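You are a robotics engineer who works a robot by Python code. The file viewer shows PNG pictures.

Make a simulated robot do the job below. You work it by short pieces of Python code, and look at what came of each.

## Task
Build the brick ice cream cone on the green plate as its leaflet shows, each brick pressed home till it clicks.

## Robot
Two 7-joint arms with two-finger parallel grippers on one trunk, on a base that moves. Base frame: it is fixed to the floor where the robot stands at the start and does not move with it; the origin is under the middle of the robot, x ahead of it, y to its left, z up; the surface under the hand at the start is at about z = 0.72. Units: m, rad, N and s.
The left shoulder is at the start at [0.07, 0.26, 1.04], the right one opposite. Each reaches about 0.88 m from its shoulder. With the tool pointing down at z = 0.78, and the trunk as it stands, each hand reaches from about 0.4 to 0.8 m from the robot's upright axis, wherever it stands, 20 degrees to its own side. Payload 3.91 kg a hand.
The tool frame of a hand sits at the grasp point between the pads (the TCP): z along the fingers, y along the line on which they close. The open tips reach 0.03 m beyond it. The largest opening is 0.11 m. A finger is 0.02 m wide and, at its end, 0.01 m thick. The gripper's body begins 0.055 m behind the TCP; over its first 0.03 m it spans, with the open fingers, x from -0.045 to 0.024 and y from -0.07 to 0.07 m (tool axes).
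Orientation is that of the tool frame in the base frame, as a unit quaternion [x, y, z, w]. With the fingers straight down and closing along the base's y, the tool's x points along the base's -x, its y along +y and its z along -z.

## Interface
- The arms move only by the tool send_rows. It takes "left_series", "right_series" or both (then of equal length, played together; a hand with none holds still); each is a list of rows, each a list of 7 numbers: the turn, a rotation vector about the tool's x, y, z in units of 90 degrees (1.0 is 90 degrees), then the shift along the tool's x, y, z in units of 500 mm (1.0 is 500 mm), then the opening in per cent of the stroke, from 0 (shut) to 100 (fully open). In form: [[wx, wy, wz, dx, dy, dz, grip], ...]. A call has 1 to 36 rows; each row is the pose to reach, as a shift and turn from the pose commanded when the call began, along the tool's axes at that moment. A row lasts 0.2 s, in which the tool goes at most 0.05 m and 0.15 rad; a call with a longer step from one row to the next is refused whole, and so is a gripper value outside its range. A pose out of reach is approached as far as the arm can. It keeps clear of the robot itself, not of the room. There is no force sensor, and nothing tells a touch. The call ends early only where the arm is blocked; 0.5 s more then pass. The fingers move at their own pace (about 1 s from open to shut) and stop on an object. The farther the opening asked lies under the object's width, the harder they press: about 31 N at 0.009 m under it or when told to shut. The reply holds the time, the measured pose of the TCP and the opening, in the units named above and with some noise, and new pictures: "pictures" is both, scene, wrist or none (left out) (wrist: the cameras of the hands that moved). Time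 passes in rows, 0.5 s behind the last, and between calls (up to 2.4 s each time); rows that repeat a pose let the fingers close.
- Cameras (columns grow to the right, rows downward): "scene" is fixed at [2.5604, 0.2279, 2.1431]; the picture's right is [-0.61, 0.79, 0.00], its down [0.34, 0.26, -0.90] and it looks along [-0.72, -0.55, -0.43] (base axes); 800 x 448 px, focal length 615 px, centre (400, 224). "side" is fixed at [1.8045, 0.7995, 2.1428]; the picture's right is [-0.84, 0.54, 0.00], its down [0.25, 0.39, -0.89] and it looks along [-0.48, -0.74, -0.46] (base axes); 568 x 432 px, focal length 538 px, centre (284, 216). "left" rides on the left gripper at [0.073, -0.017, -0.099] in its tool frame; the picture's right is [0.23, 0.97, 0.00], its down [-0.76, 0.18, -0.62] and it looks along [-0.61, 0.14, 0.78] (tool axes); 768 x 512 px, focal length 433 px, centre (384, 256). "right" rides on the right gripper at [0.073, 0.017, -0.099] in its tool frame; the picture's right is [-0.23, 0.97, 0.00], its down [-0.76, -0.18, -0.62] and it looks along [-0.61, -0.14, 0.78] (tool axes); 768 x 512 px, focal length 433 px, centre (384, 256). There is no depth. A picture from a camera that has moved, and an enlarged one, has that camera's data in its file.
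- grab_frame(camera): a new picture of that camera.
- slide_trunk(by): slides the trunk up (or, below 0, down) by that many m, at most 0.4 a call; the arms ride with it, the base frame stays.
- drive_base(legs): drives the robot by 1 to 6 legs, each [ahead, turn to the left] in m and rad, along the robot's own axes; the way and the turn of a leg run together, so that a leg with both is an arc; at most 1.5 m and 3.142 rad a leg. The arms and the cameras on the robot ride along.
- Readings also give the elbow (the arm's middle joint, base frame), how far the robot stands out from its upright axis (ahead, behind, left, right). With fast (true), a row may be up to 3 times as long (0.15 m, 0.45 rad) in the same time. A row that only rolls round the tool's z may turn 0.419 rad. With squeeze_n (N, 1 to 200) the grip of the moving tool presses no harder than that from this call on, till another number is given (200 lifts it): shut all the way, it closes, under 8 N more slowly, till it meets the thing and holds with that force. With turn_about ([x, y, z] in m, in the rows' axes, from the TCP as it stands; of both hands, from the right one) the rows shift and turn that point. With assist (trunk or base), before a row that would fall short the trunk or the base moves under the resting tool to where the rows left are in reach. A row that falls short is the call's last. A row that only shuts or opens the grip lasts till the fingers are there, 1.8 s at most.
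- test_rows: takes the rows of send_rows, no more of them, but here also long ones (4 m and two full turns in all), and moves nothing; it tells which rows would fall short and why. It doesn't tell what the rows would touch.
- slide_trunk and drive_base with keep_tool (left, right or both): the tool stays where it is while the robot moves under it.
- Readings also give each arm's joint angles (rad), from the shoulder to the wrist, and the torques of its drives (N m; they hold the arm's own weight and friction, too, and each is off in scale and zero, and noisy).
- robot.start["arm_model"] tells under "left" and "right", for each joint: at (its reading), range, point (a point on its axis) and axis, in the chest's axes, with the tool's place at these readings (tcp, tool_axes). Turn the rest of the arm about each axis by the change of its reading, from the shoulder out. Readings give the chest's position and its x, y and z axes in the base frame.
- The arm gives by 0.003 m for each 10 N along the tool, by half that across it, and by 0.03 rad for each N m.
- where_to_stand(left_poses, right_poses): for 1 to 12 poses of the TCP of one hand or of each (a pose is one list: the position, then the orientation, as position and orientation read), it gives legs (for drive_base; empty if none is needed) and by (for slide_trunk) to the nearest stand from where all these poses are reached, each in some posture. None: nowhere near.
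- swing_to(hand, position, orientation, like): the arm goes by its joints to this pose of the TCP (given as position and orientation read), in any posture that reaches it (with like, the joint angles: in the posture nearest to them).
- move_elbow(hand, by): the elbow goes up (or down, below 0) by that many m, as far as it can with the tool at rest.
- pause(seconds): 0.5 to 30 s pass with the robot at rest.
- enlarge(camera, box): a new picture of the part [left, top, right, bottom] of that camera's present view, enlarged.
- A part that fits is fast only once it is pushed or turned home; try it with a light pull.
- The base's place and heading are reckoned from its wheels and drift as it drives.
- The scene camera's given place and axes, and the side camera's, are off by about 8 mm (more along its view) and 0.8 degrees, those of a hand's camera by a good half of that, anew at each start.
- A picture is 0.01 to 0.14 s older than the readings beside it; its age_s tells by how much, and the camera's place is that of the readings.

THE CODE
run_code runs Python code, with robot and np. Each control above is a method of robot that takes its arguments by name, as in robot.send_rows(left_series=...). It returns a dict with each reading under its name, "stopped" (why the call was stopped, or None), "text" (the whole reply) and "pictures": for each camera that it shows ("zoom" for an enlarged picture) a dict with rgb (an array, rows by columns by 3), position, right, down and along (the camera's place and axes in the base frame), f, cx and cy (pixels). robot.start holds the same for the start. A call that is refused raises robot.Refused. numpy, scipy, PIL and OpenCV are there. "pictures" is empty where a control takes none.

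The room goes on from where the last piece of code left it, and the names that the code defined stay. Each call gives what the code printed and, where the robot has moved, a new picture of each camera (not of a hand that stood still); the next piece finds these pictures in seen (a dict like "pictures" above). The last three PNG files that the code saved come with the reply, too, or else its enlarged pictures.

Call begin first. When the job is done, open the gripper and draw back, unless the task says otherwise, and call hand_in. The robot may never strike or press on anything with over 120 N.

Request:
begin()

```text
The code runs in /workdir/runs/start0.
time: 0.0
left_position: [0.3107, -0.0627, 1.0567]
left_orientation: [0.0, 1.0, 0.0, 0.0]
left_width: 0.11
left_joint angles: [2.517, -0.084, -1.588, 1.854, -1.098, 0.855, -2.566]
left_joint torques: [12.72, 7.06, 5.47, -6.23, 0.02, -0.05, -0.02]
left_elbow: [0.2906, 0.1977, 1.341]
right_position: [0.4121, -0.4635, 1.0016]
right_orientation: [0.001, 1.0, -0.001, 0.0]
right_width: 0.1101
right_joint angles: [-0.215, 2.456, 0.162, 1.974, -1.018, 0.71, 2.361]
right_joint torques: [15.51, 10.47, 5.94, -2.95, -0.03, -0.02, -0.02]
right_elbow: [0.1606, -0.4966, 1.321]
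trunk travel left (down, up): [-0.55, 0.39]
robot x, y, heading: [0.0011, 0.003, -0.0]
stands out: [0.465, 0.284, 0.323, 0.576]
chest position: [-0.0001, 0.0002, 1.0395]
chest axes: [[1.0, 0.0, -0.0001], [0.0, 1.0, 0.0002], [0.0001, -0.0002, 1.0]]
at 0 s; pictures: scene, right, left, side
```

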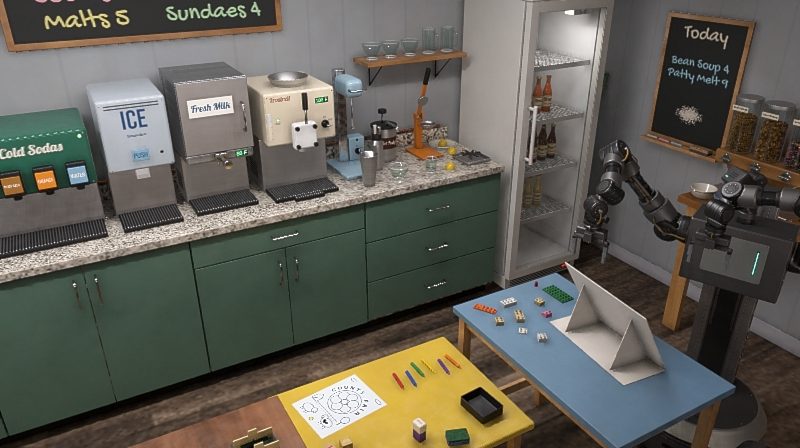

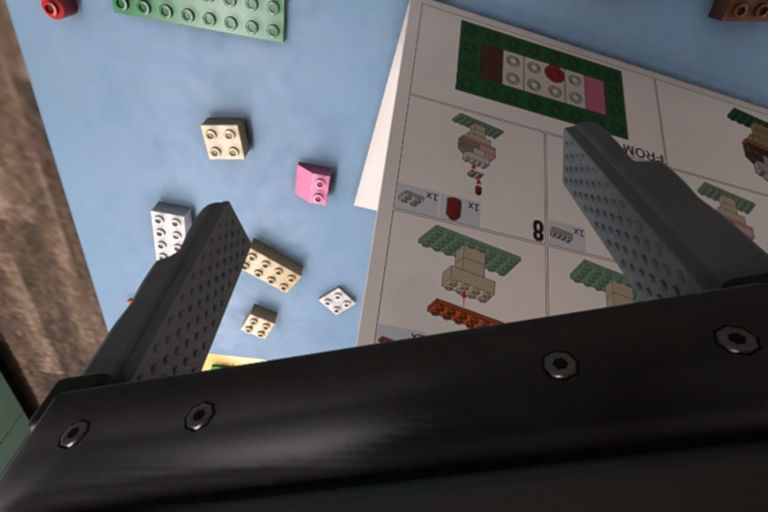

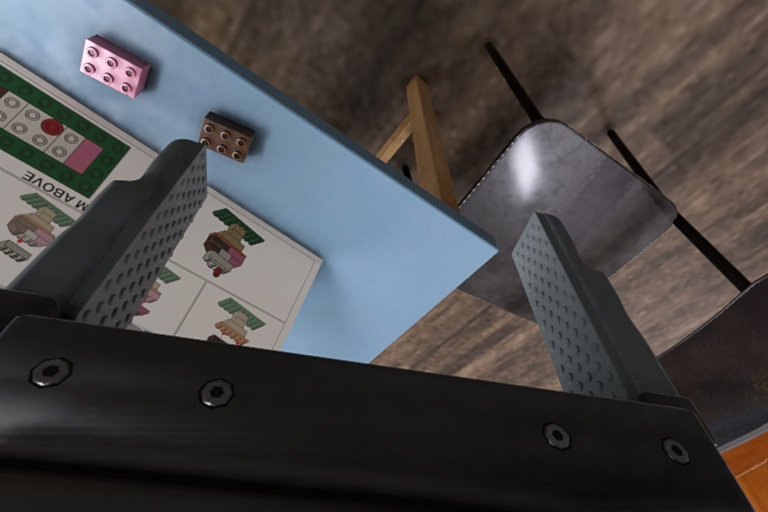

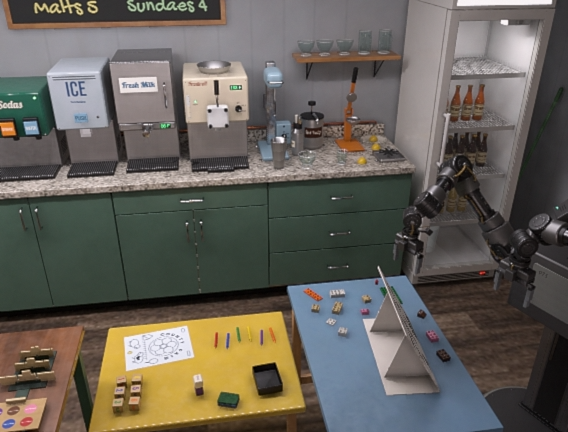

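```python
import numpy as np, json
from PIL import Image
s=robot.start
print({k:v for k,v in s.items() if k not in('pictures','text')})
for k,p in s['pictures'].items():
    print(k,{a:b for a,b in p.items() if a!='rgb'})
r=robot.enlarge(camera='scene',box=[440,250,740,420])
Image.fromarray(r['pictures']['zoom']['rgb']).save('a.png')
r=robot.enlarge(camera='side',box=[280,250,500,432])
Image.fromarray(r['pictures']['zoom']['rgb']).save('b.png')
r=robot.enlarge(camera='right',box=[340,0,768,340])
Image.fromarray(r['pictures']['zoom']['rgb']).rotate(180).save('c.png')
print({a:b for a,b in r['pictures']['zoom'].items() if a!='rgb'}, r['pictures']['zoom']['rgb'].shape)
```

```text
{'stopped': None, 'time': 0.0, 'left_position': [0.3107, -0.0627, 1.0567], 'left_orientation': [0.0, 1.0, 0.0, 0.0], 'left_width': 0.11, 'left_joint angles': [2.517, -0.084, -1.588, 1.854, -1.098, 0.855, -2.566], 'left_joint torques': [12.72, 7.06, 5.47, -6.23, 0.02, -0.05, -0.02], 'left_elbow': [0.2906, 0.1977, 1.341], 'right_position': [0.4121, -0.4635, 1.0016], 'right_orientation': [0.001, 1.0, -0.001, 0.0], 'right_width': 0.1101, 'right_joint angles': [-0.215, 2.456, 0.162, 1.974, -1.018, 0.71, 2.361], 'right_joint torques': [15.51, 10.47, 5.94, -2.95, -0.03, -0.02, -0.02], 'right_elbow': [0.1606, -0.4966, 1.321], 'trunk travel left (down, up)': [-0.55, 0.39], 'robot x, y, heading': [0.0011, 0.003, -0.0], 'stands out': [0.465, 0.284, 0.323, 0.576], 'chest position': [-0.0001, 0.0002, 1.0395], 'chest axes': [[1.0, 0.0, -0.0001], [0.0, 1.0, 0.0002], [0.0001, -0.0002, 1.0]], 'arm_model': {'left': {'at': [2.51589, -0.08325, -1.58808, 1.85267, -1.09764, 0.85469, -2.56581], 'range': [[-1.15192, 2.96706], [-0.40143, 2.56563], [-2.56563, 2.56563], [0.03491, 2.51327], [-1.46608, 1.46608], [-2.00713, 2.00713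], [-3.00197, 3.00197]], 'point': [[0.0699, 0.188, 0.0], [0.0699, 0.2604, 0.0], [0.1361, 0.251, 0.0917], [0.2896, 0.1981, 0.3033], [0.2613, -0.0297, 0.2573], [0.3104, -0.0615, 0.2064], [0.3104, -0.0615, 0.1514]], 'axis': [[0.0, -1.0, 0.0002], [-0.8107, 0.0001, 0.5855], [-0.5835, 0.083, -0.8079], [0.8114, 0.0172, -0.5843], [-0.5508, 0.3569, -0.7545], [0.5438, 0.8392, 0.0], [-0.0001, 0.0001, 1.0]], 'slides': [False, False, False, False, False, False, False], 'tcp': [0.3104, -0.0616, 0.0164], 'tool_axes': [[-1.0, -0.0008, -0.0001], [-0.0008, 1.0, -0.0001], [0.0001, -0.0001, -1.0]]}, 'right': {'at': [-0.2145, 2.4562, 0.16266, 1.97397, -1.0177, 0.71105, 2.36161], 'range': [[-1.15192, 2.96706], [-0.40143, 2.56563], [-2.56563, 2.56563], [0.03491, 2.51327], [-1.46608, 1.46608], [-2.00713, 2.00713], [-3.00197, 3.00197]], 'point': [[0.0699, -0.1876, 0.0001], [0.0699, -0.2599, 0.0001], [0.0886, -0.3318, 0.086], [0.1628, -0.4955, 0.283], [0.375, -0.4276, 0.2109], [0.4109, -0.4632, 0.1522], [0.4109, -0.4632, 0.0972]], 'axis': [[0.0, -1.0, 0.0002], [-0.9771, 0.0, 0.2128], [0.1647, -0.6328, 0.7566], [-0.0253, 0.7641, 0.6446], [0.5384, -0.5329, 0.6528], [0.7034, 0.7108, 0.0], [0.0001, -0.0001, -1.0]], 'slides': [False, False, False, False, False, False, False], 'tcp': [0.411, -0.4632, -0.0378], 'tool_axes': [[-1.0, 0.0001, -0.0001], [0.0001, 1.0, -0.0001], [0.0001, -0.0001, -1.0]]}}}
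scene {'position': array([2.5604, 0.2279, 2.1431]), 'right': array([-0.6071,  0.7946,  0.    ]), 'down': array([ 0.3436,  0.2625, -0.9017]), 'along': array([-0.7165, -0.5474, -0.4324]), 'f': 615.4, 'cx': 400.0, 'cy': 224.0, 'age_s': 0.109}
right {'position': array([ 0.3383, -0.4461,  1.1012]), 'right': array([ 0.2263,  0.974 , -0.0024]), 'down': array([ 0.7621, -0.1755,  0.6232]), 'along': array([ 0.6065, -0.1429, -0.7821]), 'f': 433.3, 'cx': 384.0, 'cy': 256.0, 'age_s': 0.04}
left {'position': array([ 0.2379, -0.0802,  1.1553]), 'right': array([-2.270e-01,  9.739e-01, -5.000e-04]), 'down': array([0.7613, 0.1778, 0.6236]), 'along': array([ 0.6074,  0.1412, -0.7817]), 'f': 433.3, 'cx': 384.0, 'cy': 256.0, 'age_s': 0.043}
side {'position': array([1.8045, 0.7995, 2.1428]), 'right': array([-0.8386,  0.5447,  0.    ]), 'down': array([ 0.2509,  0.3862, -0.8876]), 'along': array([-0.4835, -0.7444, -0.4605]), 'f': 538.1, 'cx': 284.0, 'cy': 216.0, 'age_s': 0.112}
{'position': array([ 0.3383, -0.4461,  1.1012]), 'right': array([ 0.2263,  0.974 , -0.0024]), 'down': array([ 0.7621, -0.1755,  0.6232]), 'along': array([ 0.6065, -0.1429, -0.7821]), 'f': 652.5, 'cx': 189.7, 'cy': 385.5, 'age_s': 0.04} (512, 768, 3)
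at 0 s; pictures: a.png, b.png, c.png
```

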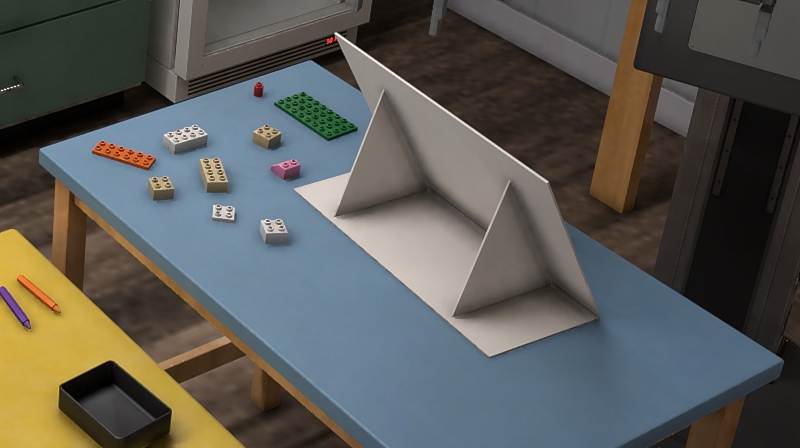

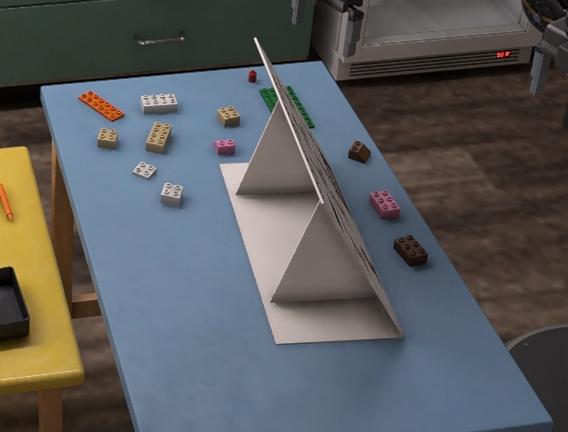

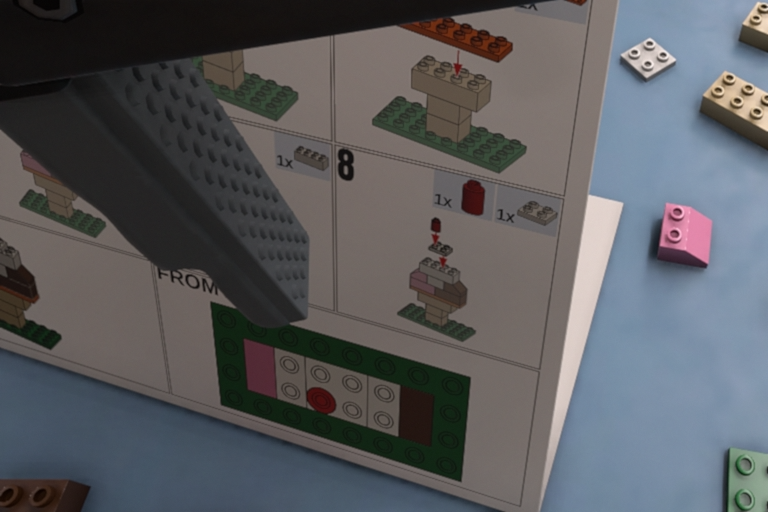

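```python
from scipy.spatial.transform import Rotation as Rot, Slerp
import cv2
np.set_printoptions(precision=4,suppress=True)
def ray(p,u,v):
    d=p['right']*(u-p['cx'])/p['f']+p['down']*(v-p['cy'])/p['f']+p['along']
    return np.array(p['position']),d/np.linalg.norm(d)
def hit(p,u,v,z):
    o,d=ray(p,u,v); return o+d*(z-o[2])/d[2]
def proj(p,X):
    X=np.atleast_2d(X)-p['position']
    M=np.array([p['right'],p['down'],p['along']]).T
    c=X@np.linalg.inv(M).T
    return np.c_[p['cx']+p['f']*c[:,0]/c[:,2],p['cy']+p['f']*c[:,1]/c[:,2]]
def tri(obs):
    A=np.zeros((3,3));b=np.zeros(3)
    for p,u,v in obs:
        o,d=ray(p,u,v);M=np.eye(3)-np.outer(d,d);A+=M;b+=M@o
    return np.linalg.solve(A,b)
P=s['pictures']
for n,(u,v) in dict(red=(59,8),tan22=(225,140),pinks=(315,185),white24=(171,228),tan24=(272,265),tan22b=(259,321),wp=(338,300),gcorner=(284,41),gc2=(114,12),leafL=(411,1),brown=(740,10)).items():
    print(n,hit(P['right'],u,v,0.73))
for n,(u,v) in dict(pink=(115,66),brown=(227,137),leaf=(324,260),tabcorner=(497,248),tab2=(130,0)).items():
    print(n,hit(P['left'],u,v,0.73))
for n,(u,v) in dict(t1=(454,307),t2=(556,273),t3=(735,386),leaf1=(551,321),leaf2=(624,384),leaf3=(665,371),gp=(558,293),orange=(486,308)).items():
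    print(n,hit(P['scene'],u,v,0.72))
print(tri([(P['scene'],566,262),(P['side'],379,265)]))
print(tri([(P['scene'],646,319),(P['side'],406,335)]))
```

```text
red [ 0.3385 -0.6985  0.73  ]
tan22 [ 0.4634 -0.6236  0.73  ]
pinks [ 0.5254 -0.5592  0.73  ]
white24 [ 0.5399 -0.722   0.73  ]
tan24 [ 0.6106 -0.6385  0.73  ]
tan22b [ 0.692 -0.689  0.73 ]
wp [ 0.6792 -0.5825  0.73  ]
gcorner [ 0.3982 -0.5416  0.73  ]
gc2 [ 0.3502 -0.6597  0.73  ]
leafL [ 0.3939 -0.4393  0.73  ]
brown [ 0.4557 -0.1992  0.73  ]
pink [ 0.405  -0.2985  0.73  ]
brown [ 0.4524 -0.1965  0.73  ]
leaf [ 0.5919 -0.0758  0.73  ]
tabcorner [0.5242 0.1299 0.73  ]
tab2 [ 0.3454 -0.278   0.73  ]
t1 [ 0.7021 -0.9082  0.72  ]
t2 [ 0.1809 -0.6896  0.72  ]
t3 [0.528  0.1307 0.72  ]
leaf1 [ 0.5508 -0.5426  0.72  ]
leaf2 [ 0.7504 -0.1774  0.72  ]
leaf3 [ 0.5923 -0.0852  0.72  ]
gp [ 0.3361 -0.6096  0.72  ]
orange [ 0.6276 -0.7982  0.72  ]
[ 0.4719 -0.5426  0.9571]
[ 0.6958 -0.1611  0.966 ]
at 0 s; pictures: none, as the robot has not moved
```

```python
CMD={h:[np.array(s[h+'_position']),Rot.from_quat([0,1,0,0])] for h in('left','right')}
GRIP={'left':100,'right':100}
LAST={}
def ori(yaw=0,pitch=0,roll=0):
    # yaw about base z (deg); pitch>0 tilts fingers forward (toward tool -x); roll about tool x
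    return Rot.from_euler('z',yaw,degrees=True)*Rot.from_euler('y',-pitch,degrees=True)*Rot.from_quat([0,1,0,0])*Rot.from_euler('x',roll,degrees=True)
def mkrows(h,wps,step=0.04,astep=0.13,grip=None,hold=0):
    p0,R0=CMD[h]; rows=[]; p,R=p0,R0
    g=GRIP[h] if grip is None else grip
    for (p1,R1) in wps:
        p1=np.array(p1,float); R1=R if R1 is None else R1
        rv=(R.inv()*R1).as_rotvec()
        n=max(1,int(np.ceil(np.linalg.norm(p1-p)/step-1e-9)),int(np.ceil(np.linalg.norm(rv)/astep)))
        for i in range(1,n+1):
            pi=p+(p1-p)*i/n; Ri=R*Rot.from_rotvec(rv*i/n)
            rows.append((pi,Ri,g))
        p,R=p1,R1
    rows+= [rows[-1]]*hold
    return rows
def rel(h,rows):
    p0,R0=CMD[h]
    return [[float(x) for x in list((R0.inv()*R).as_rotvec()/(np.pi/2))+list(R0.inv().apply(p-p0)/0.5)+[g]] for p,R,g in rows]
def meas(r,h): return np.array(r[h+'_position']),Rot.from_quat(r[h+'_orientation'])
def report(r,h):
    p,R=meas(r,h)
    print(h,'t=%.1f'%r['time'],'pos',p,'err(mm)',(p-CMD[h][0])*1000,'rot err(deg)',np.degrees((R*CMD[h][1].inv()).as_rotvec()).round(2),'w',r[h+'_width'],'stopped',r['stopped'])
def send(h,rows,pictures='none',quiet=False,**kw):
    r=None
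    while rows:
        ch,rows=rows[:36],rows[36:]
        args={h+'_series':rel(h,ch)}
        if not rows and pictures!='none': args['pictures']=pictures
        r=robot.send_rows(**args,**kw)
        LAST['r']=r
        CMD[h]=[ch[-1][0].copy(),ch[-1][1]]; GRIP[h]=ch[-1][2]
        if r['stopped']:
            print('STOPPED',r['text']); CMD[h]=list(meas(r,h)); break
    if not quiet: report(r,h)
    return r
def go(h,p,R=None,step=0.04,grip=None,hold=0,**kw):
    return send(h,mkrows(h,[(p,R)],step=step,grip=grip,hold=hold),**kw)
def test(h,wps):
    rows=[(np.array(p,float),R,GRIP[h]) for p,R in wps]
    r=robot.test_rows(**{h+'_series':rel(h,rows)}); print(r['text']); return r
def zoom(cam,box,name=None,rot=0):
    p=robot.enlarge(camera=cam,box=[int(b) for b in box])['pictures']['zoom']
    if name: Image.fromarray(p['rgb']).rotate(rot).save(name)
    return p
def grab(cam):
    return robot.grab_frame(camera=cam)['pictures'][cam]
test('left',[((0.38,-0.2,1.03),ori(-29,35))])
```

```text
left hand would fall short: row 1 (row 1: the arm would meet the robot's body; short by 0.055 m and 0.279 rad; the last pose is in reach with the trunk moved by -0.1 m; with assist the robot looks for a place from which the rows are in reach)
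at 0 s; pictures: scene, side
```

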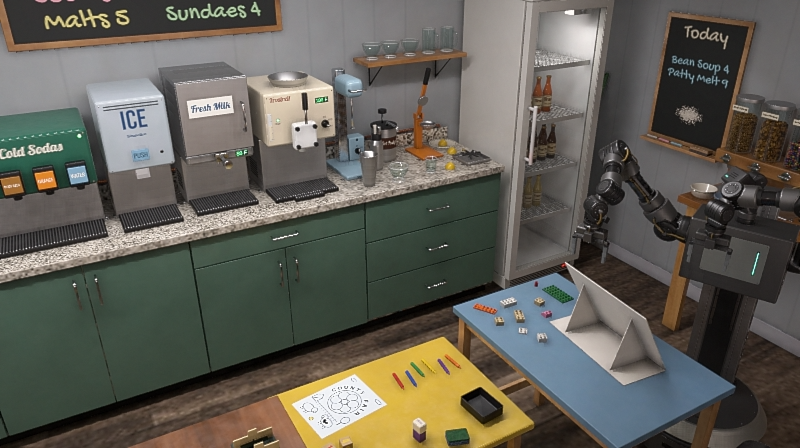

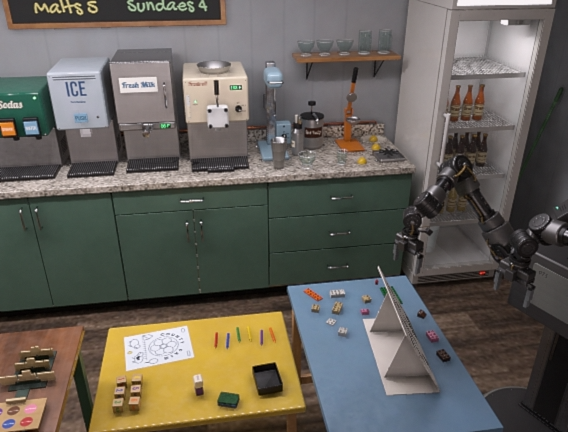

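```python
for p,o in [((0.40,-0.16,1.05),(-35,25)),((0.42,-0.17,1.05),(-40,30)),((0.42,-0.12,1.05),(-50,30)),((0.40,-0.2,1.05),(-35,15)),((0.45,-0.2,1.08),(-35,25))]:
    print(p,o); test('left',[(p,ori(*o))])
```

```text
(0.4, -0.16, 1.05) (-35, 25)
every row is in reach
(0.42, -0.17, 1.05) (-40, 30)
left hand would fall short: row 1 (row 1: the arm would meet the robot's body; short by 0.009 m and 0.052 rad; another posture of the arm reaches the last pose; with assist the robot looks for a place from which the rows are in reach)
(0.42, -0.12, 1.05) (-50, 30)
left hand would fall short: row 1 (row 1: joint 1, 7 at its end (1 is at the shoulder); short by 0.016 m and 0.14 rad; another posture of the arm reaches the last pose; with assist the robot looks for a place from which the rows are in reach)
(0.4, -0.2, 1.05) (-35, 15)
left hand would fall short: row 1 (row 1: the arm would meet the robot's body; short by 0.071 m and 0.279 rad; no clear posture reaches the last pose from here; it does with the tool turned by [-0.209, 0.14, -0.07] rad about the base axes; with assist the robot looks for a place from which the rows are in reach)
(0.45, -0.2, 1.08) (-35, 25)
left hand would fall short: row 1 (row 1: the arm would meet the robot's body; short by 0.065 m and 0.244 rad; the last pose is in reach with the trunk moved by 0.1 m; with assist the robot looks for a place from which the rows are in reach)
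at 0 s; pictures: scene, side
```

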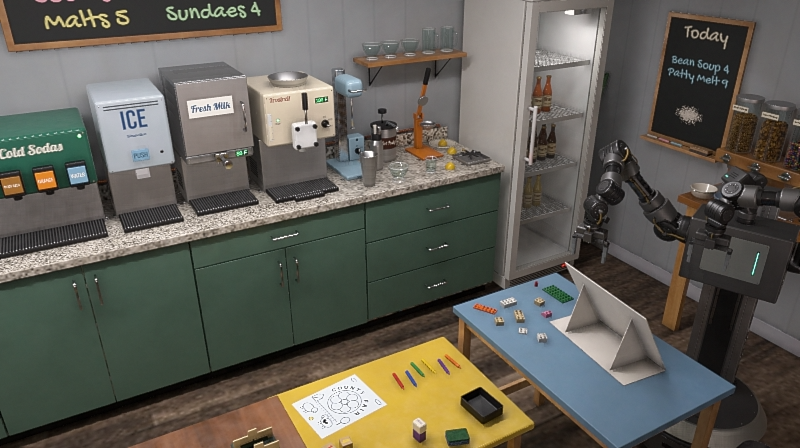

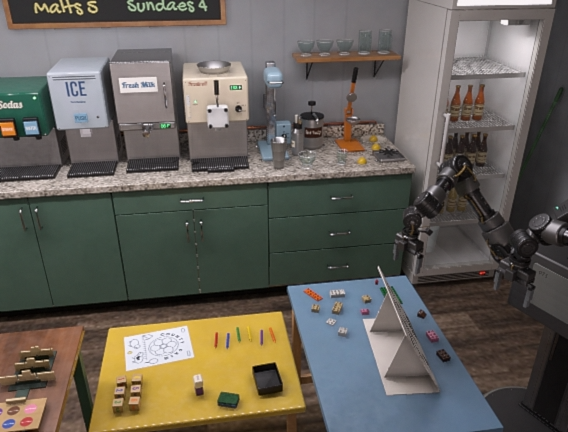

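```python
r=go('left',(0.40,-0.16,1.05),ori(-35,25))
p=grab('left'); Image.fromarray(p['rgb']).rotate(180).save('a.png')
```

```text
left t=1.9 pos [ 0.4023 -0.1585  1.0492] err(mm) [ 2.3  1.5 -0.8] rot err(deg) [ 0.16 -0.   -0.13] w 0.11 stopped None
at 2 s; pictures: scene, left, side, a.png
```

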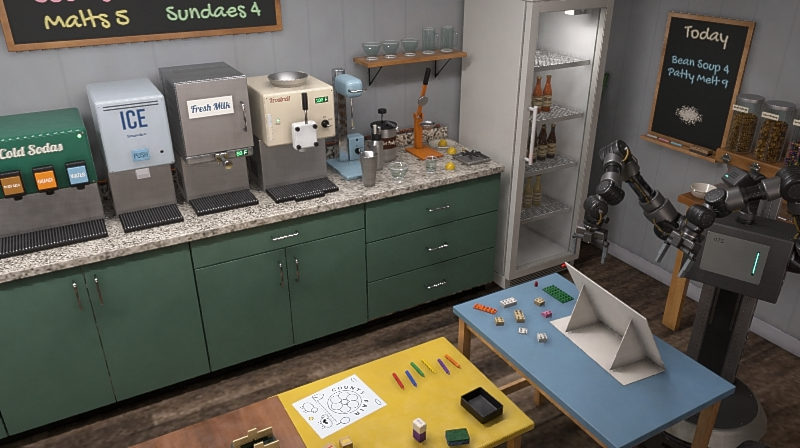

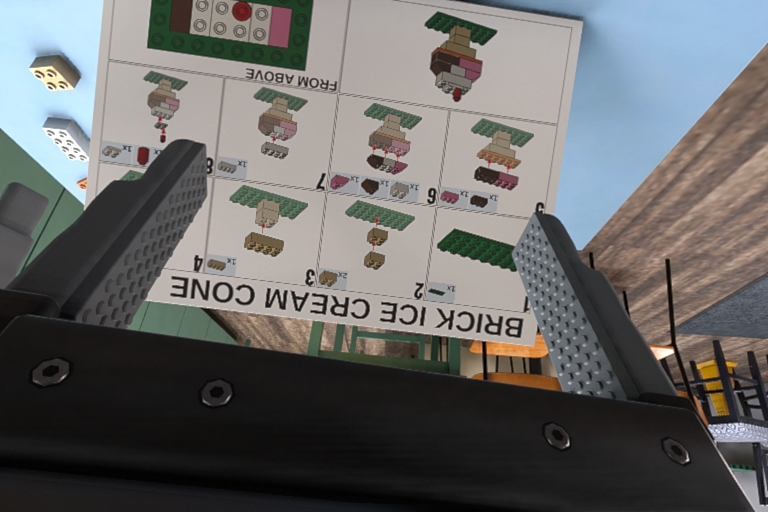

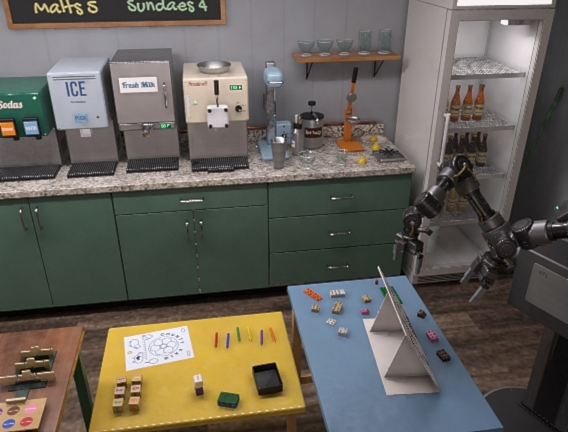

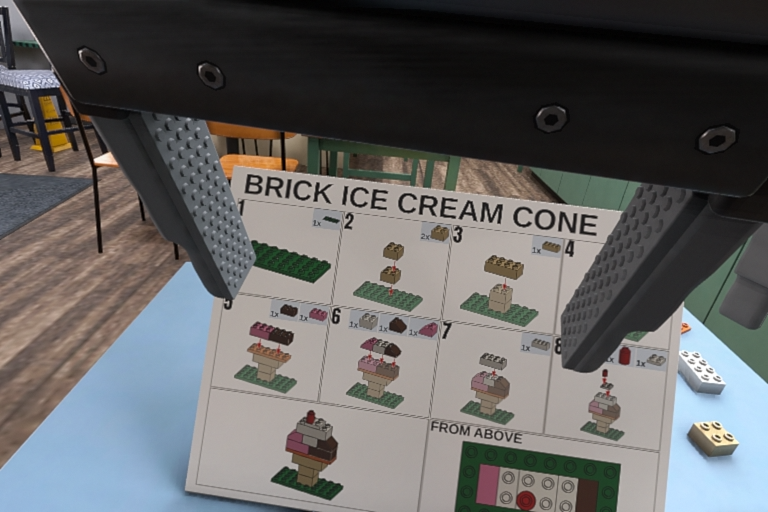

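```python
def zr(box,name): # box in 180-rotated coords
    l,t,r_,b=box
    return zoom('left',[768-r_,512-b,768-l,512-t],name,180)
zr([310,205,480,318],'a.png');zr([430,220,600,333],'b.png');zr([190,295,350,402],'c.png')
```

```text
at 2 s; pictures: a.png, b.png, c.png
```

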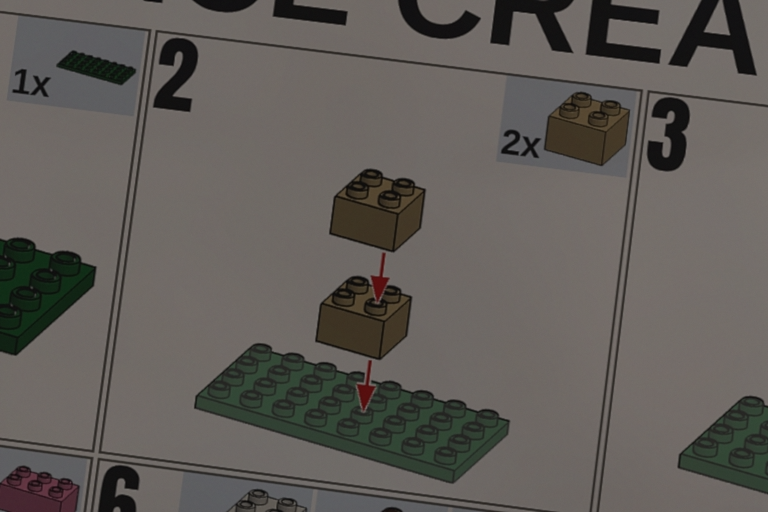

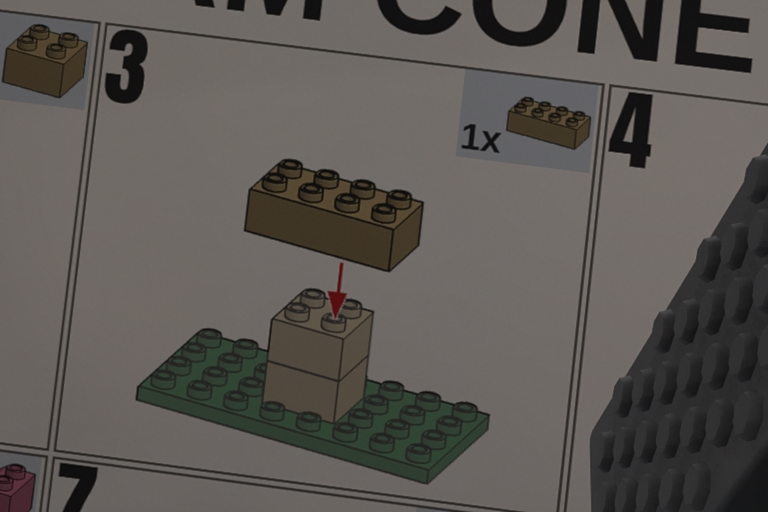

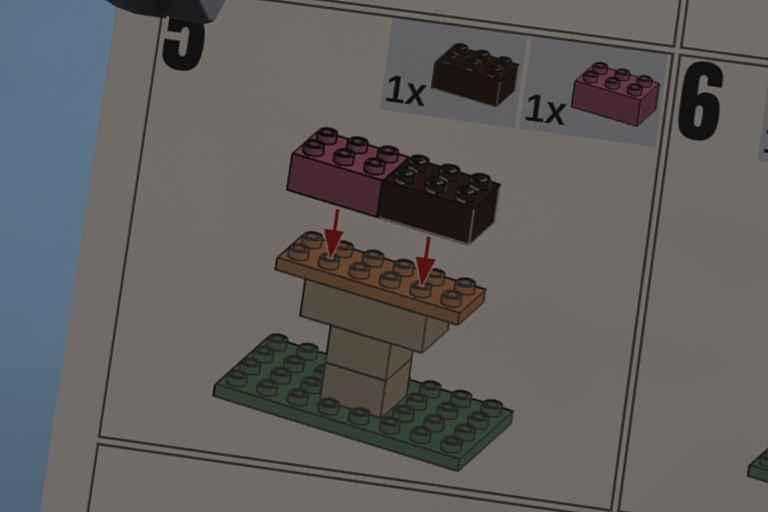

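```python
zr([305,305,465,412],'a.png');zr([415,322,575,429],'b.png');zr([530,338,690,445],'c.png')
```

```text
at 2 s; pictures: a.png, b.png, c.png
```

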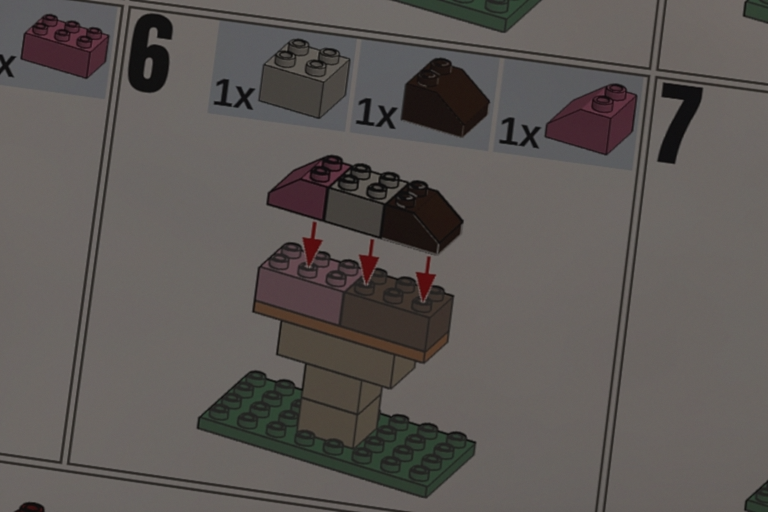

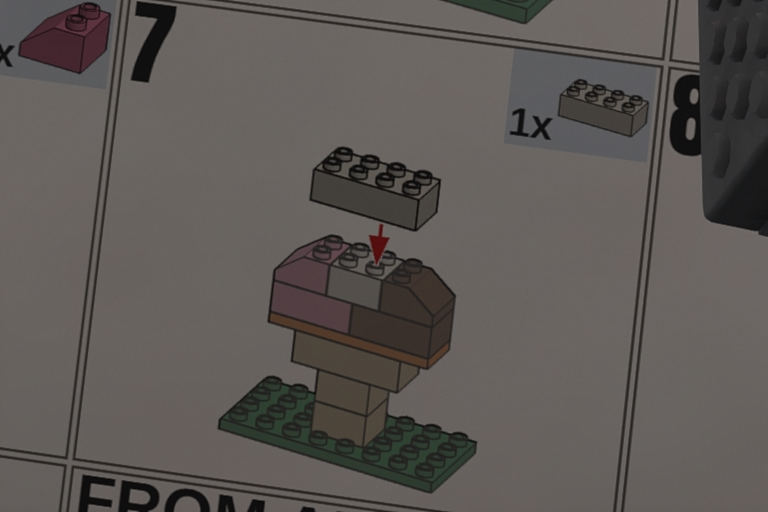

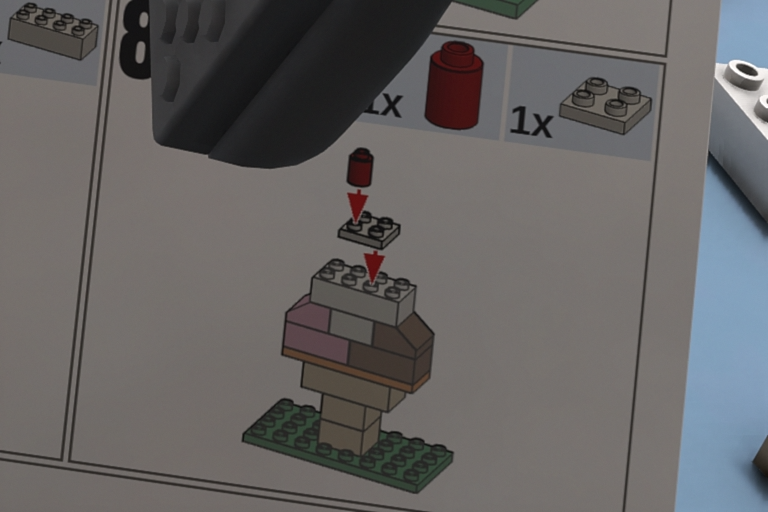

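```python
zr([230,400,390,507],'a.png');zr([440,385,630,512],'b.png');zoom('right',[370,205,560,332],'c.png',180)
```

```text
at 2 s; pictures: a.png, b.png, c.png
```

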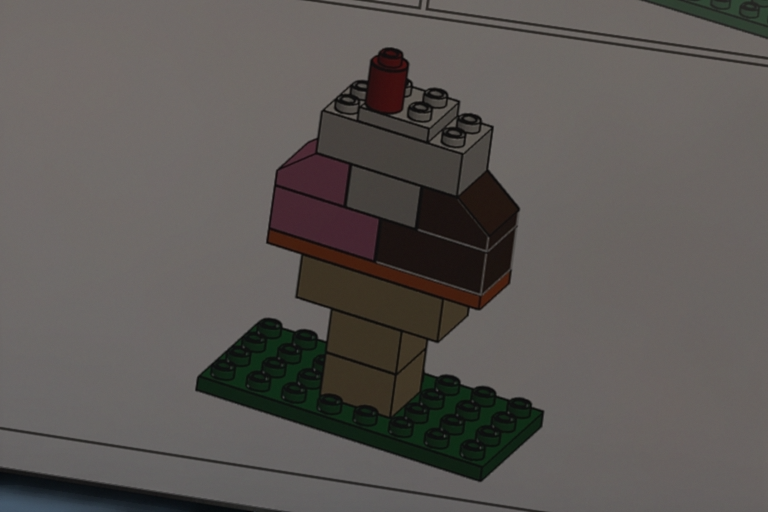

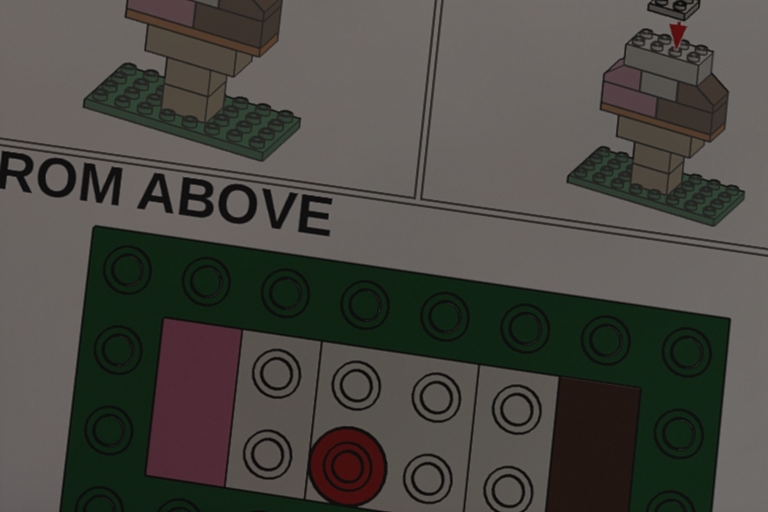

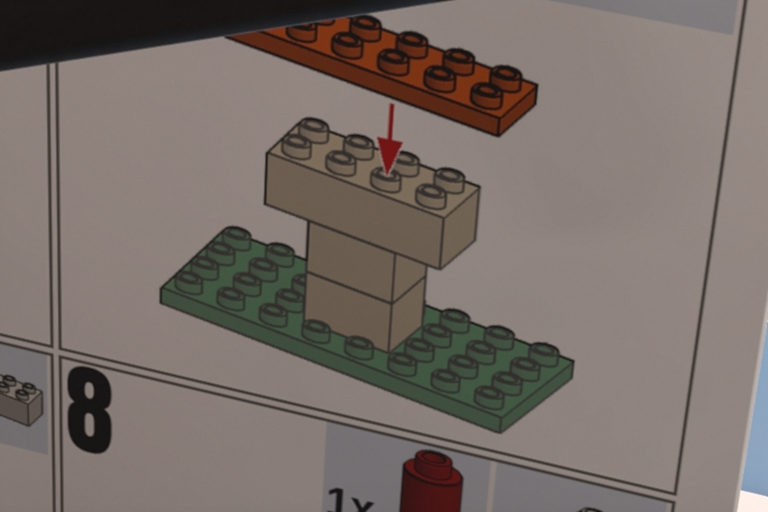

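```python
r=go('left',(0.33,0.05,1.08),ori(0,0))
print(r['text'])
zoom('scene',[500,230,800,448],'a.png');zoom('side',[330,230,568,432],'b.png')
```

```text
left t=3.6 pos [0.3313 0.0487 1.08  ] err(mm) [ 1.3 -1.3  0. ] rot err(deg) [-0.23  0.23 -0.  ] w 0.11 stopped None
time: 3.6
left_position: [0.3313, 0.0487, 1.08]
left_orientation: [0.0, 1.0, -0.002, -0.002]
left_width: 0.11
left_joint angles: [2.786, 0.168, -1.972, 2.066, -0.716, 0.958, -2.618]
left_joint torques: [11.36, 2.75, 3.79, -7.31, -0.06, 0.04, -0.08]
left_elbow: [0.2136, 0.2971, 1.3915]
right_position: [0.4123, -0.4635, 1.0015]
right_orientation: [0.001, 1.0, -0.001, 0.0]
right_width: 0.1101
right_joint angles: [-0.215, 2.456, 0.162, 1.972, -1.018, 0.712, 2.36]
right_joint torques: [15.52, 10.51, 6.12, -2.79, -0.08, -0.07, 0.03]
right_elbow: [0.1623, -0.4952, 1.3223]
left joints allow a turn about the tool's z of: [0.349, -5.76]
trunk travel left (down, up): [-0.55, 0.39]
robot x, y, heading: [0.0011, 0.003, -0.0]
stands out: [0.466, 0.284, 0.37, 0.576]
chest position: [0.0, 0.0003, 1.0392]
chest axes: [[1.0, 0.0, -0.0002], [0.0, 1.0, 0.0001], [0.0002, -0.0001, 1.0]]
at 4 s; pictures: scene, left, side, a.png, b.png
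```

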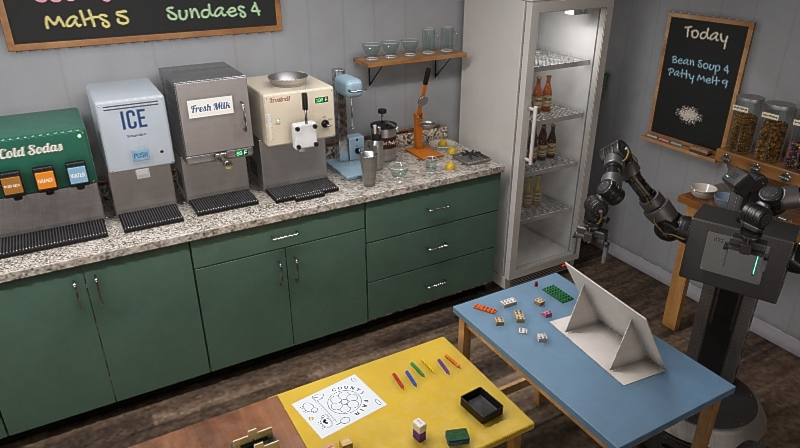

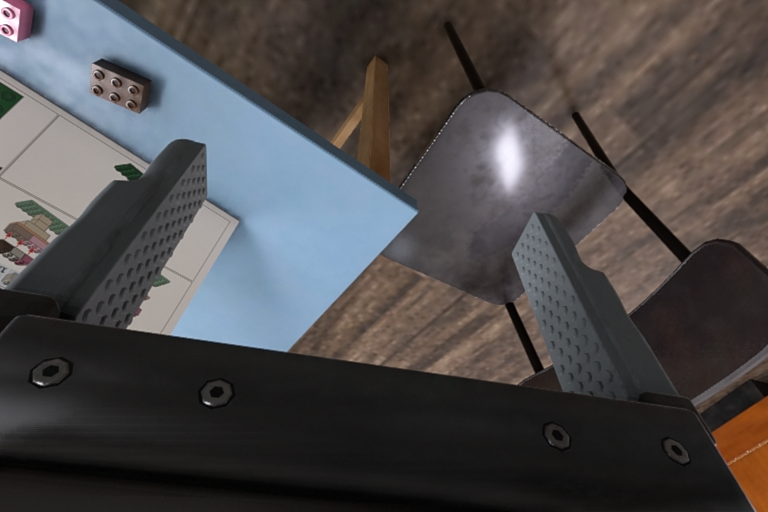

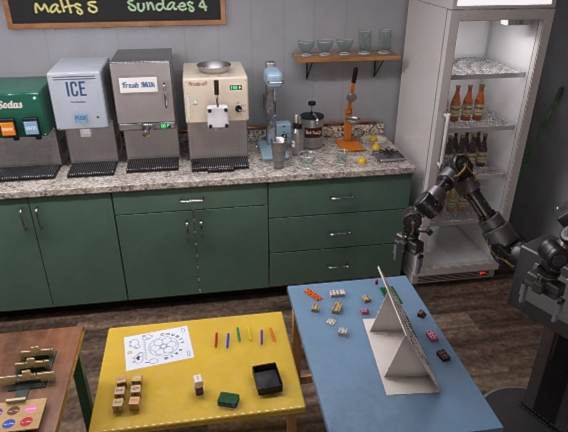

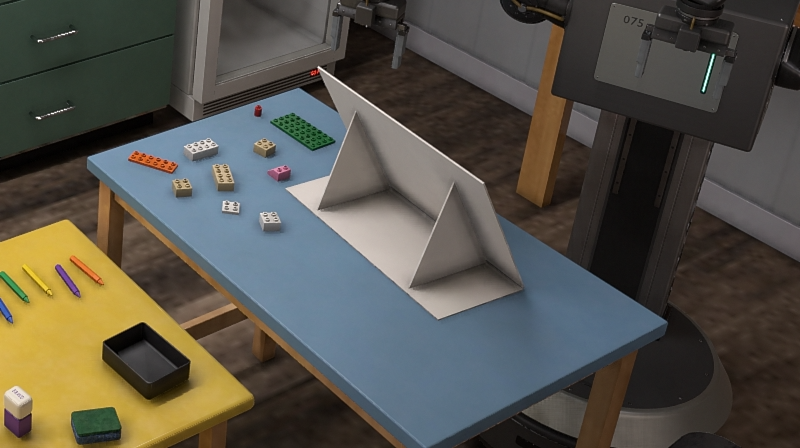

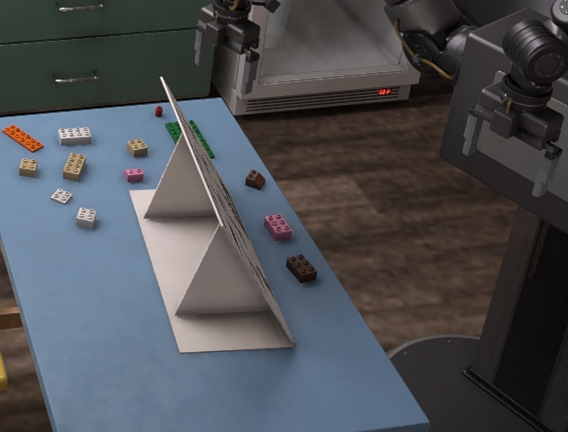

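```python
wps=[((0.38,-0.47,1.05),ori(0)),((0.33,-0.62,1.03),ori(68)),((0.33,-0.62,0.90),ori(68))]
test('right',wps)
r=send('right',mkrows('right',wps)); print(r['text'])
```

```text
every row is in reach
right t=7.3 pos [ 0.3288 -0.6207  0.9029] err(mm) [-1.2 -0.7  2.9] rot err(deg) [ 0.25  0.03 -0.02] w 0.1101 stopped None
time: 7.3
left_position: [0.3315, 0.0484, 1.0804]
left_orientation: [0.001, 1.0, 0.0, -0.001]
left_width: 0.11
left_joint angles: [2.786, 0.166, -1.974, 2.065, -0.716, 0.958, -2.621]
left_joint torques: [10.87, 2.74, 3.69, -7.07, -0.02, -0.03, -0.03]
left_elbow: [0.2116, 0.2933, 1.3898]
right_position: [0.3288, -0.6207, 0.9029]
right_orientation: [-0.559, 0.829, 0.002, 0.001]
right_width: 0.1101
right_joint angles: [0.01, 2.157, -0.318, 1.876, -1.1, 0.473, 0.705]
right_joint torques: [10.23, 16.85, 7.22, -2.1, 0.0, -0.1, 0.06]
right_elbow: [0.0953, -0.5822, 1.2415]
right joints allow a turn about the tool's z of: [2.269, -3.84]
trunk travel left (down, up): [-0.55, 0.39]
robot x, y, heading: [0.0011, 0.003, -0.0]
stands out: [0.397, 0.284, 0.37, 0.708]
chest position: [-0.0002, 0.0002, 1.0398]
chest axes: [[1.0, 0.0, 0.0001], [0.0, 1.0, 0.0002], [-0.0001, -0.0002, 1.0]]
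at 7 s; pictures: scene, right, side
```

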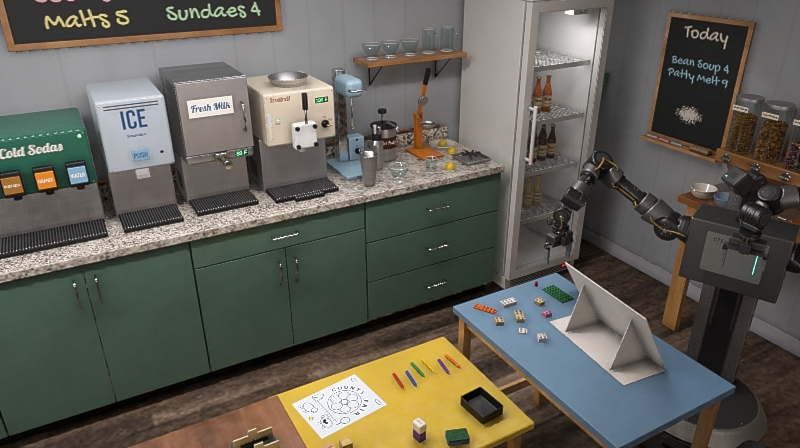

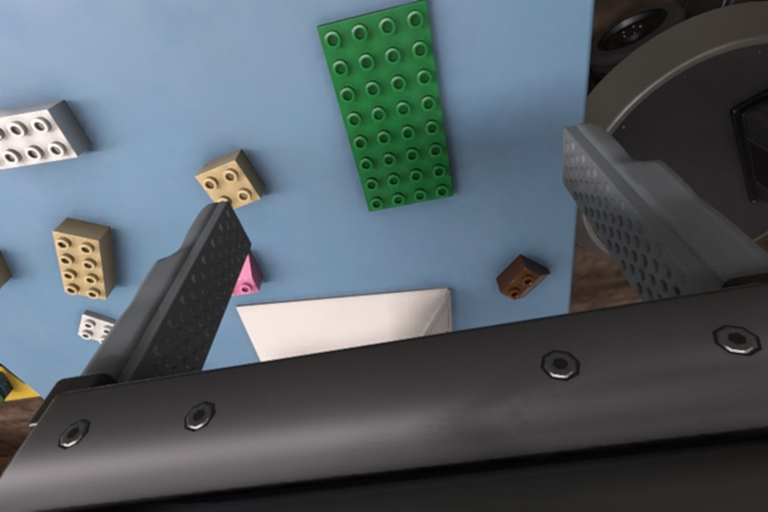

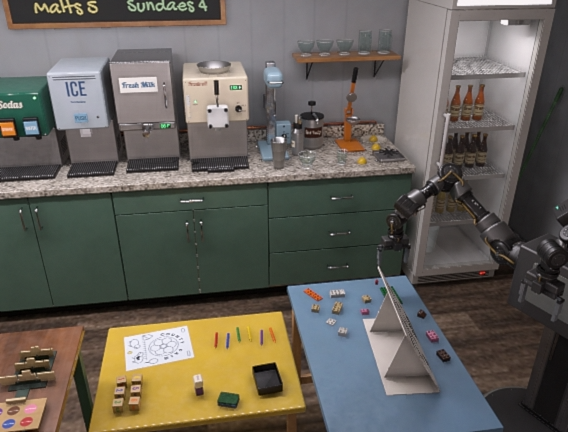

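```python
rs=[]
for i in range(8):
    r=robot.grab_frame(camera='right'); rs.append(r)
    p=r['pictures']['right']
    print(r.get('time'),r.get('right_position'),r.get('right_orientation'),p['position'],p['along'],p['right'])
print(r.keys())
z=zoom('right',[230,0,560,220],'a.png'); print({a:b for a,b in z.items() if a!='rgb'})
z=zoom('right',[320,20,448,105],'b.png'); print({a:b for a,b in z.items() if a!='rgb'})
z=zoom('right',[170,140,298,225],'c.png')
```

```text
None None None [ 0.2852 -0.6835  0.9993] [ 0.3586  0.5128 -0.78  ] [-0.8169  0.5768  0.0037]
None None None [ 0.2852 -0.6835  0.9993] [ 0.3586  0.5128 -0.78  ] [-0.8169  0.5768  0.0037]
None None None [ 0.2852 -0.6835  0.9993] [ 0.3586  0.5128 -0.78  ] [-0.8169  0.5768  0.0037]
None None None [ 0.2852 -0.6835  0.9993] [ 0.3586  0.5128 -0.78  ] [-0.8169  0.5768  0.0037]
None None None [ 0.2852 -0.6835  0.9993] [ 0.3586  0.5128 -0.78  ] [-0.8169  0.5768  0.0037]
None None None [ 0.2852 -0.6835  0.9993] [ 0.3586  0.5128 -0.78  ] [-0.8169  0.5768  0.0037]
None None None [ 0.2852 -0.6835  0.9993] [ 0.3586  0.5128 -0.78  ] [-0.8169  0.5768  0.0037]
None None None [ 0.2852 -0.6835  0.9993] [ 0.3586  0.5128 -0.78  ] [-0.8169  0.5768  0.0037]
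dict_keys(['stopped', 'text', 'taken', 'pictures'])
{'position': array([ 0.2852, -0.6835,  0.9993]), 'right': array([-0.8169,  0.5768,  0.0037]), 'down': array([0.4519, 0.6358, 0.6258]), 'along': array([ 0.3586,  0.5128, -0.78  ]), 'f': 1008.4, 'cx': 358.4, 'cy': 595.8, 'age_s': 0.015}
{'position': array([ 0.2852, -0.6835,  0.9993]), 'right': array([-0.8169,  0.5768,  0.0037]), 'down': array([0.4519, 0.6358, 0.6258]), 'along': array([ 0.3586,  0.5128, -0.78  ]), 'f': 2599.9, 'cx': 384.0, 'cy': 1417.0, 'age_s': 0.015}
at 7 s; pictures: a.png, b.png, c.png
```

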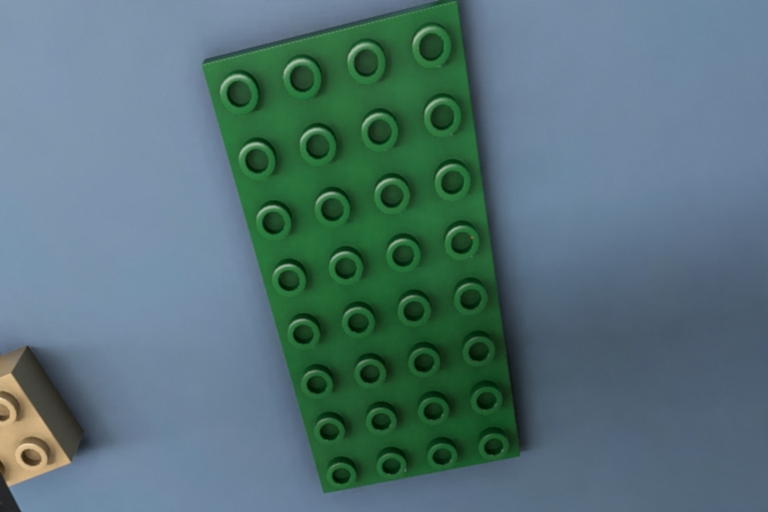

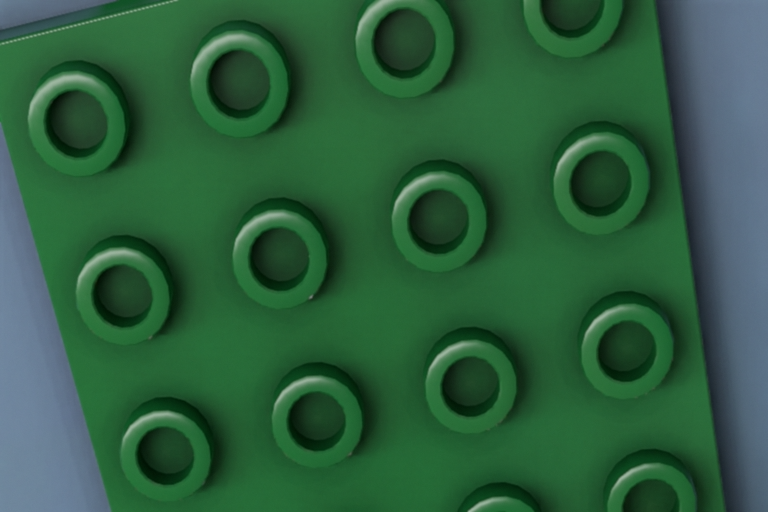

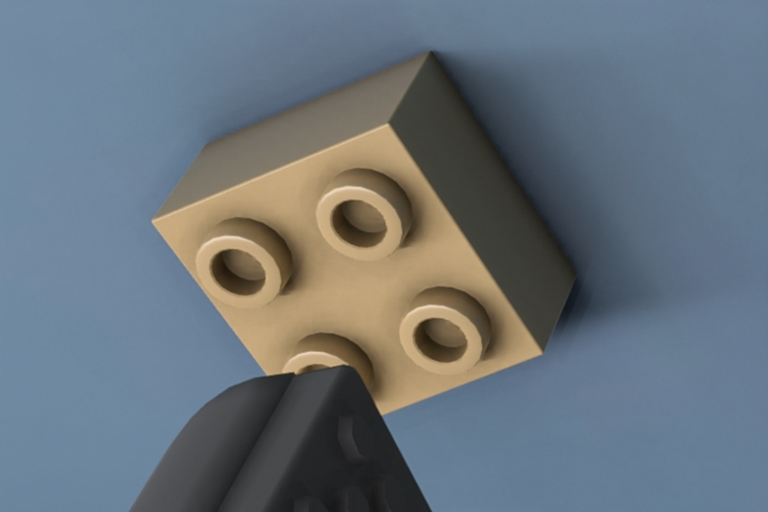

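```python
def avgpose(h,n=6):
    ps=[];qs=[]
    for i in range(n):
        r=robot.pause(seconds=0.5); LAST['r']=r
        ps.append(r[h+'_position']);qs.append(r[h+'_orientation'])
    return np.array(ps),Rot.from_quat(qs)
ps,Rs=avgpose('right',12)
print(ps,ps.std(0)); print(np.degrees((Rs*Rs.mean().inv()).as_rotvec()))
print(ps.mean(0)-CMD['right'][0],np.degrees((Rs.mean()*CMD['right'][1].inv()).as_rotvec()))
z2=zoom('right',[170,140,298,225])
a=cv2.cvtColor(z['rgb'],cv2.COLOR_RGB2GRAY).astype(np.float32);b=cv2.cvtColor(z2['rgb'],cv2.COLOR_RGB2GRAY).astype(np.float32)
print(cv2.phaseCorrelate(a[:350],b[:350]))
Rm=Rs.mean()
print(Rm.inv().apply(z2['position']-ps[-1]),Rs[-1].inv().apply([z2['right'],z2['down'],z2['along']]))
```

```text
[[ 0.3284 -0.6206  0.9031]
 [ 0.3284 -0.6206  0.9033]
 [ 0.3284 -0.6207  0.9033]
 [ 0.3284 -0.6206  0.9032]
 [ 0.3285 -0.6206  0.9032]
 [ 0.3285 -0.6206  0.9032]
 [ 0.3285 -0.6206  0.9032]
 [ 0.3285 -0.6206  0.9032]
 [ 0.3285 -0.6206  0.9032]
 [ 0.3285 -0.6206  0.9032]
 [ 0.3285 -0.6206  0.9032]
 [ 0.3285 -0.6206  0.9032]] [0. 0. 0.]
[[-0.  0. -0.]
 [-0.  0. -0.]
 [-0.  0. -0.]
 [-0.  0. -0.]
 [-0.  0. -0.]
 [-0.  0. -0.]
 [-0.  0. -0.]
 [-0.  0. -0.]
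 [-0.  0. -0.]
 [-0.  0. -0.]
 [-0.  0. -0.]
 [-0.  0. -0.]]
[-0.0015 -0.0006  0.0032] [ 0.2541  0.0332 -0.0159]
((-0.5128915183744311, -0.7957618458702882), 0.9818727042939928)
[ 0.0743  0.0171 -0.0967] [[-0.2286  0.9735 -0.0001]
 [-0.7613 -0.1789 -0.6232]
 [-0.6067 -0.1425  0.7821]]
at 13 s; pictures: scene, side, 055_zoom.png
```

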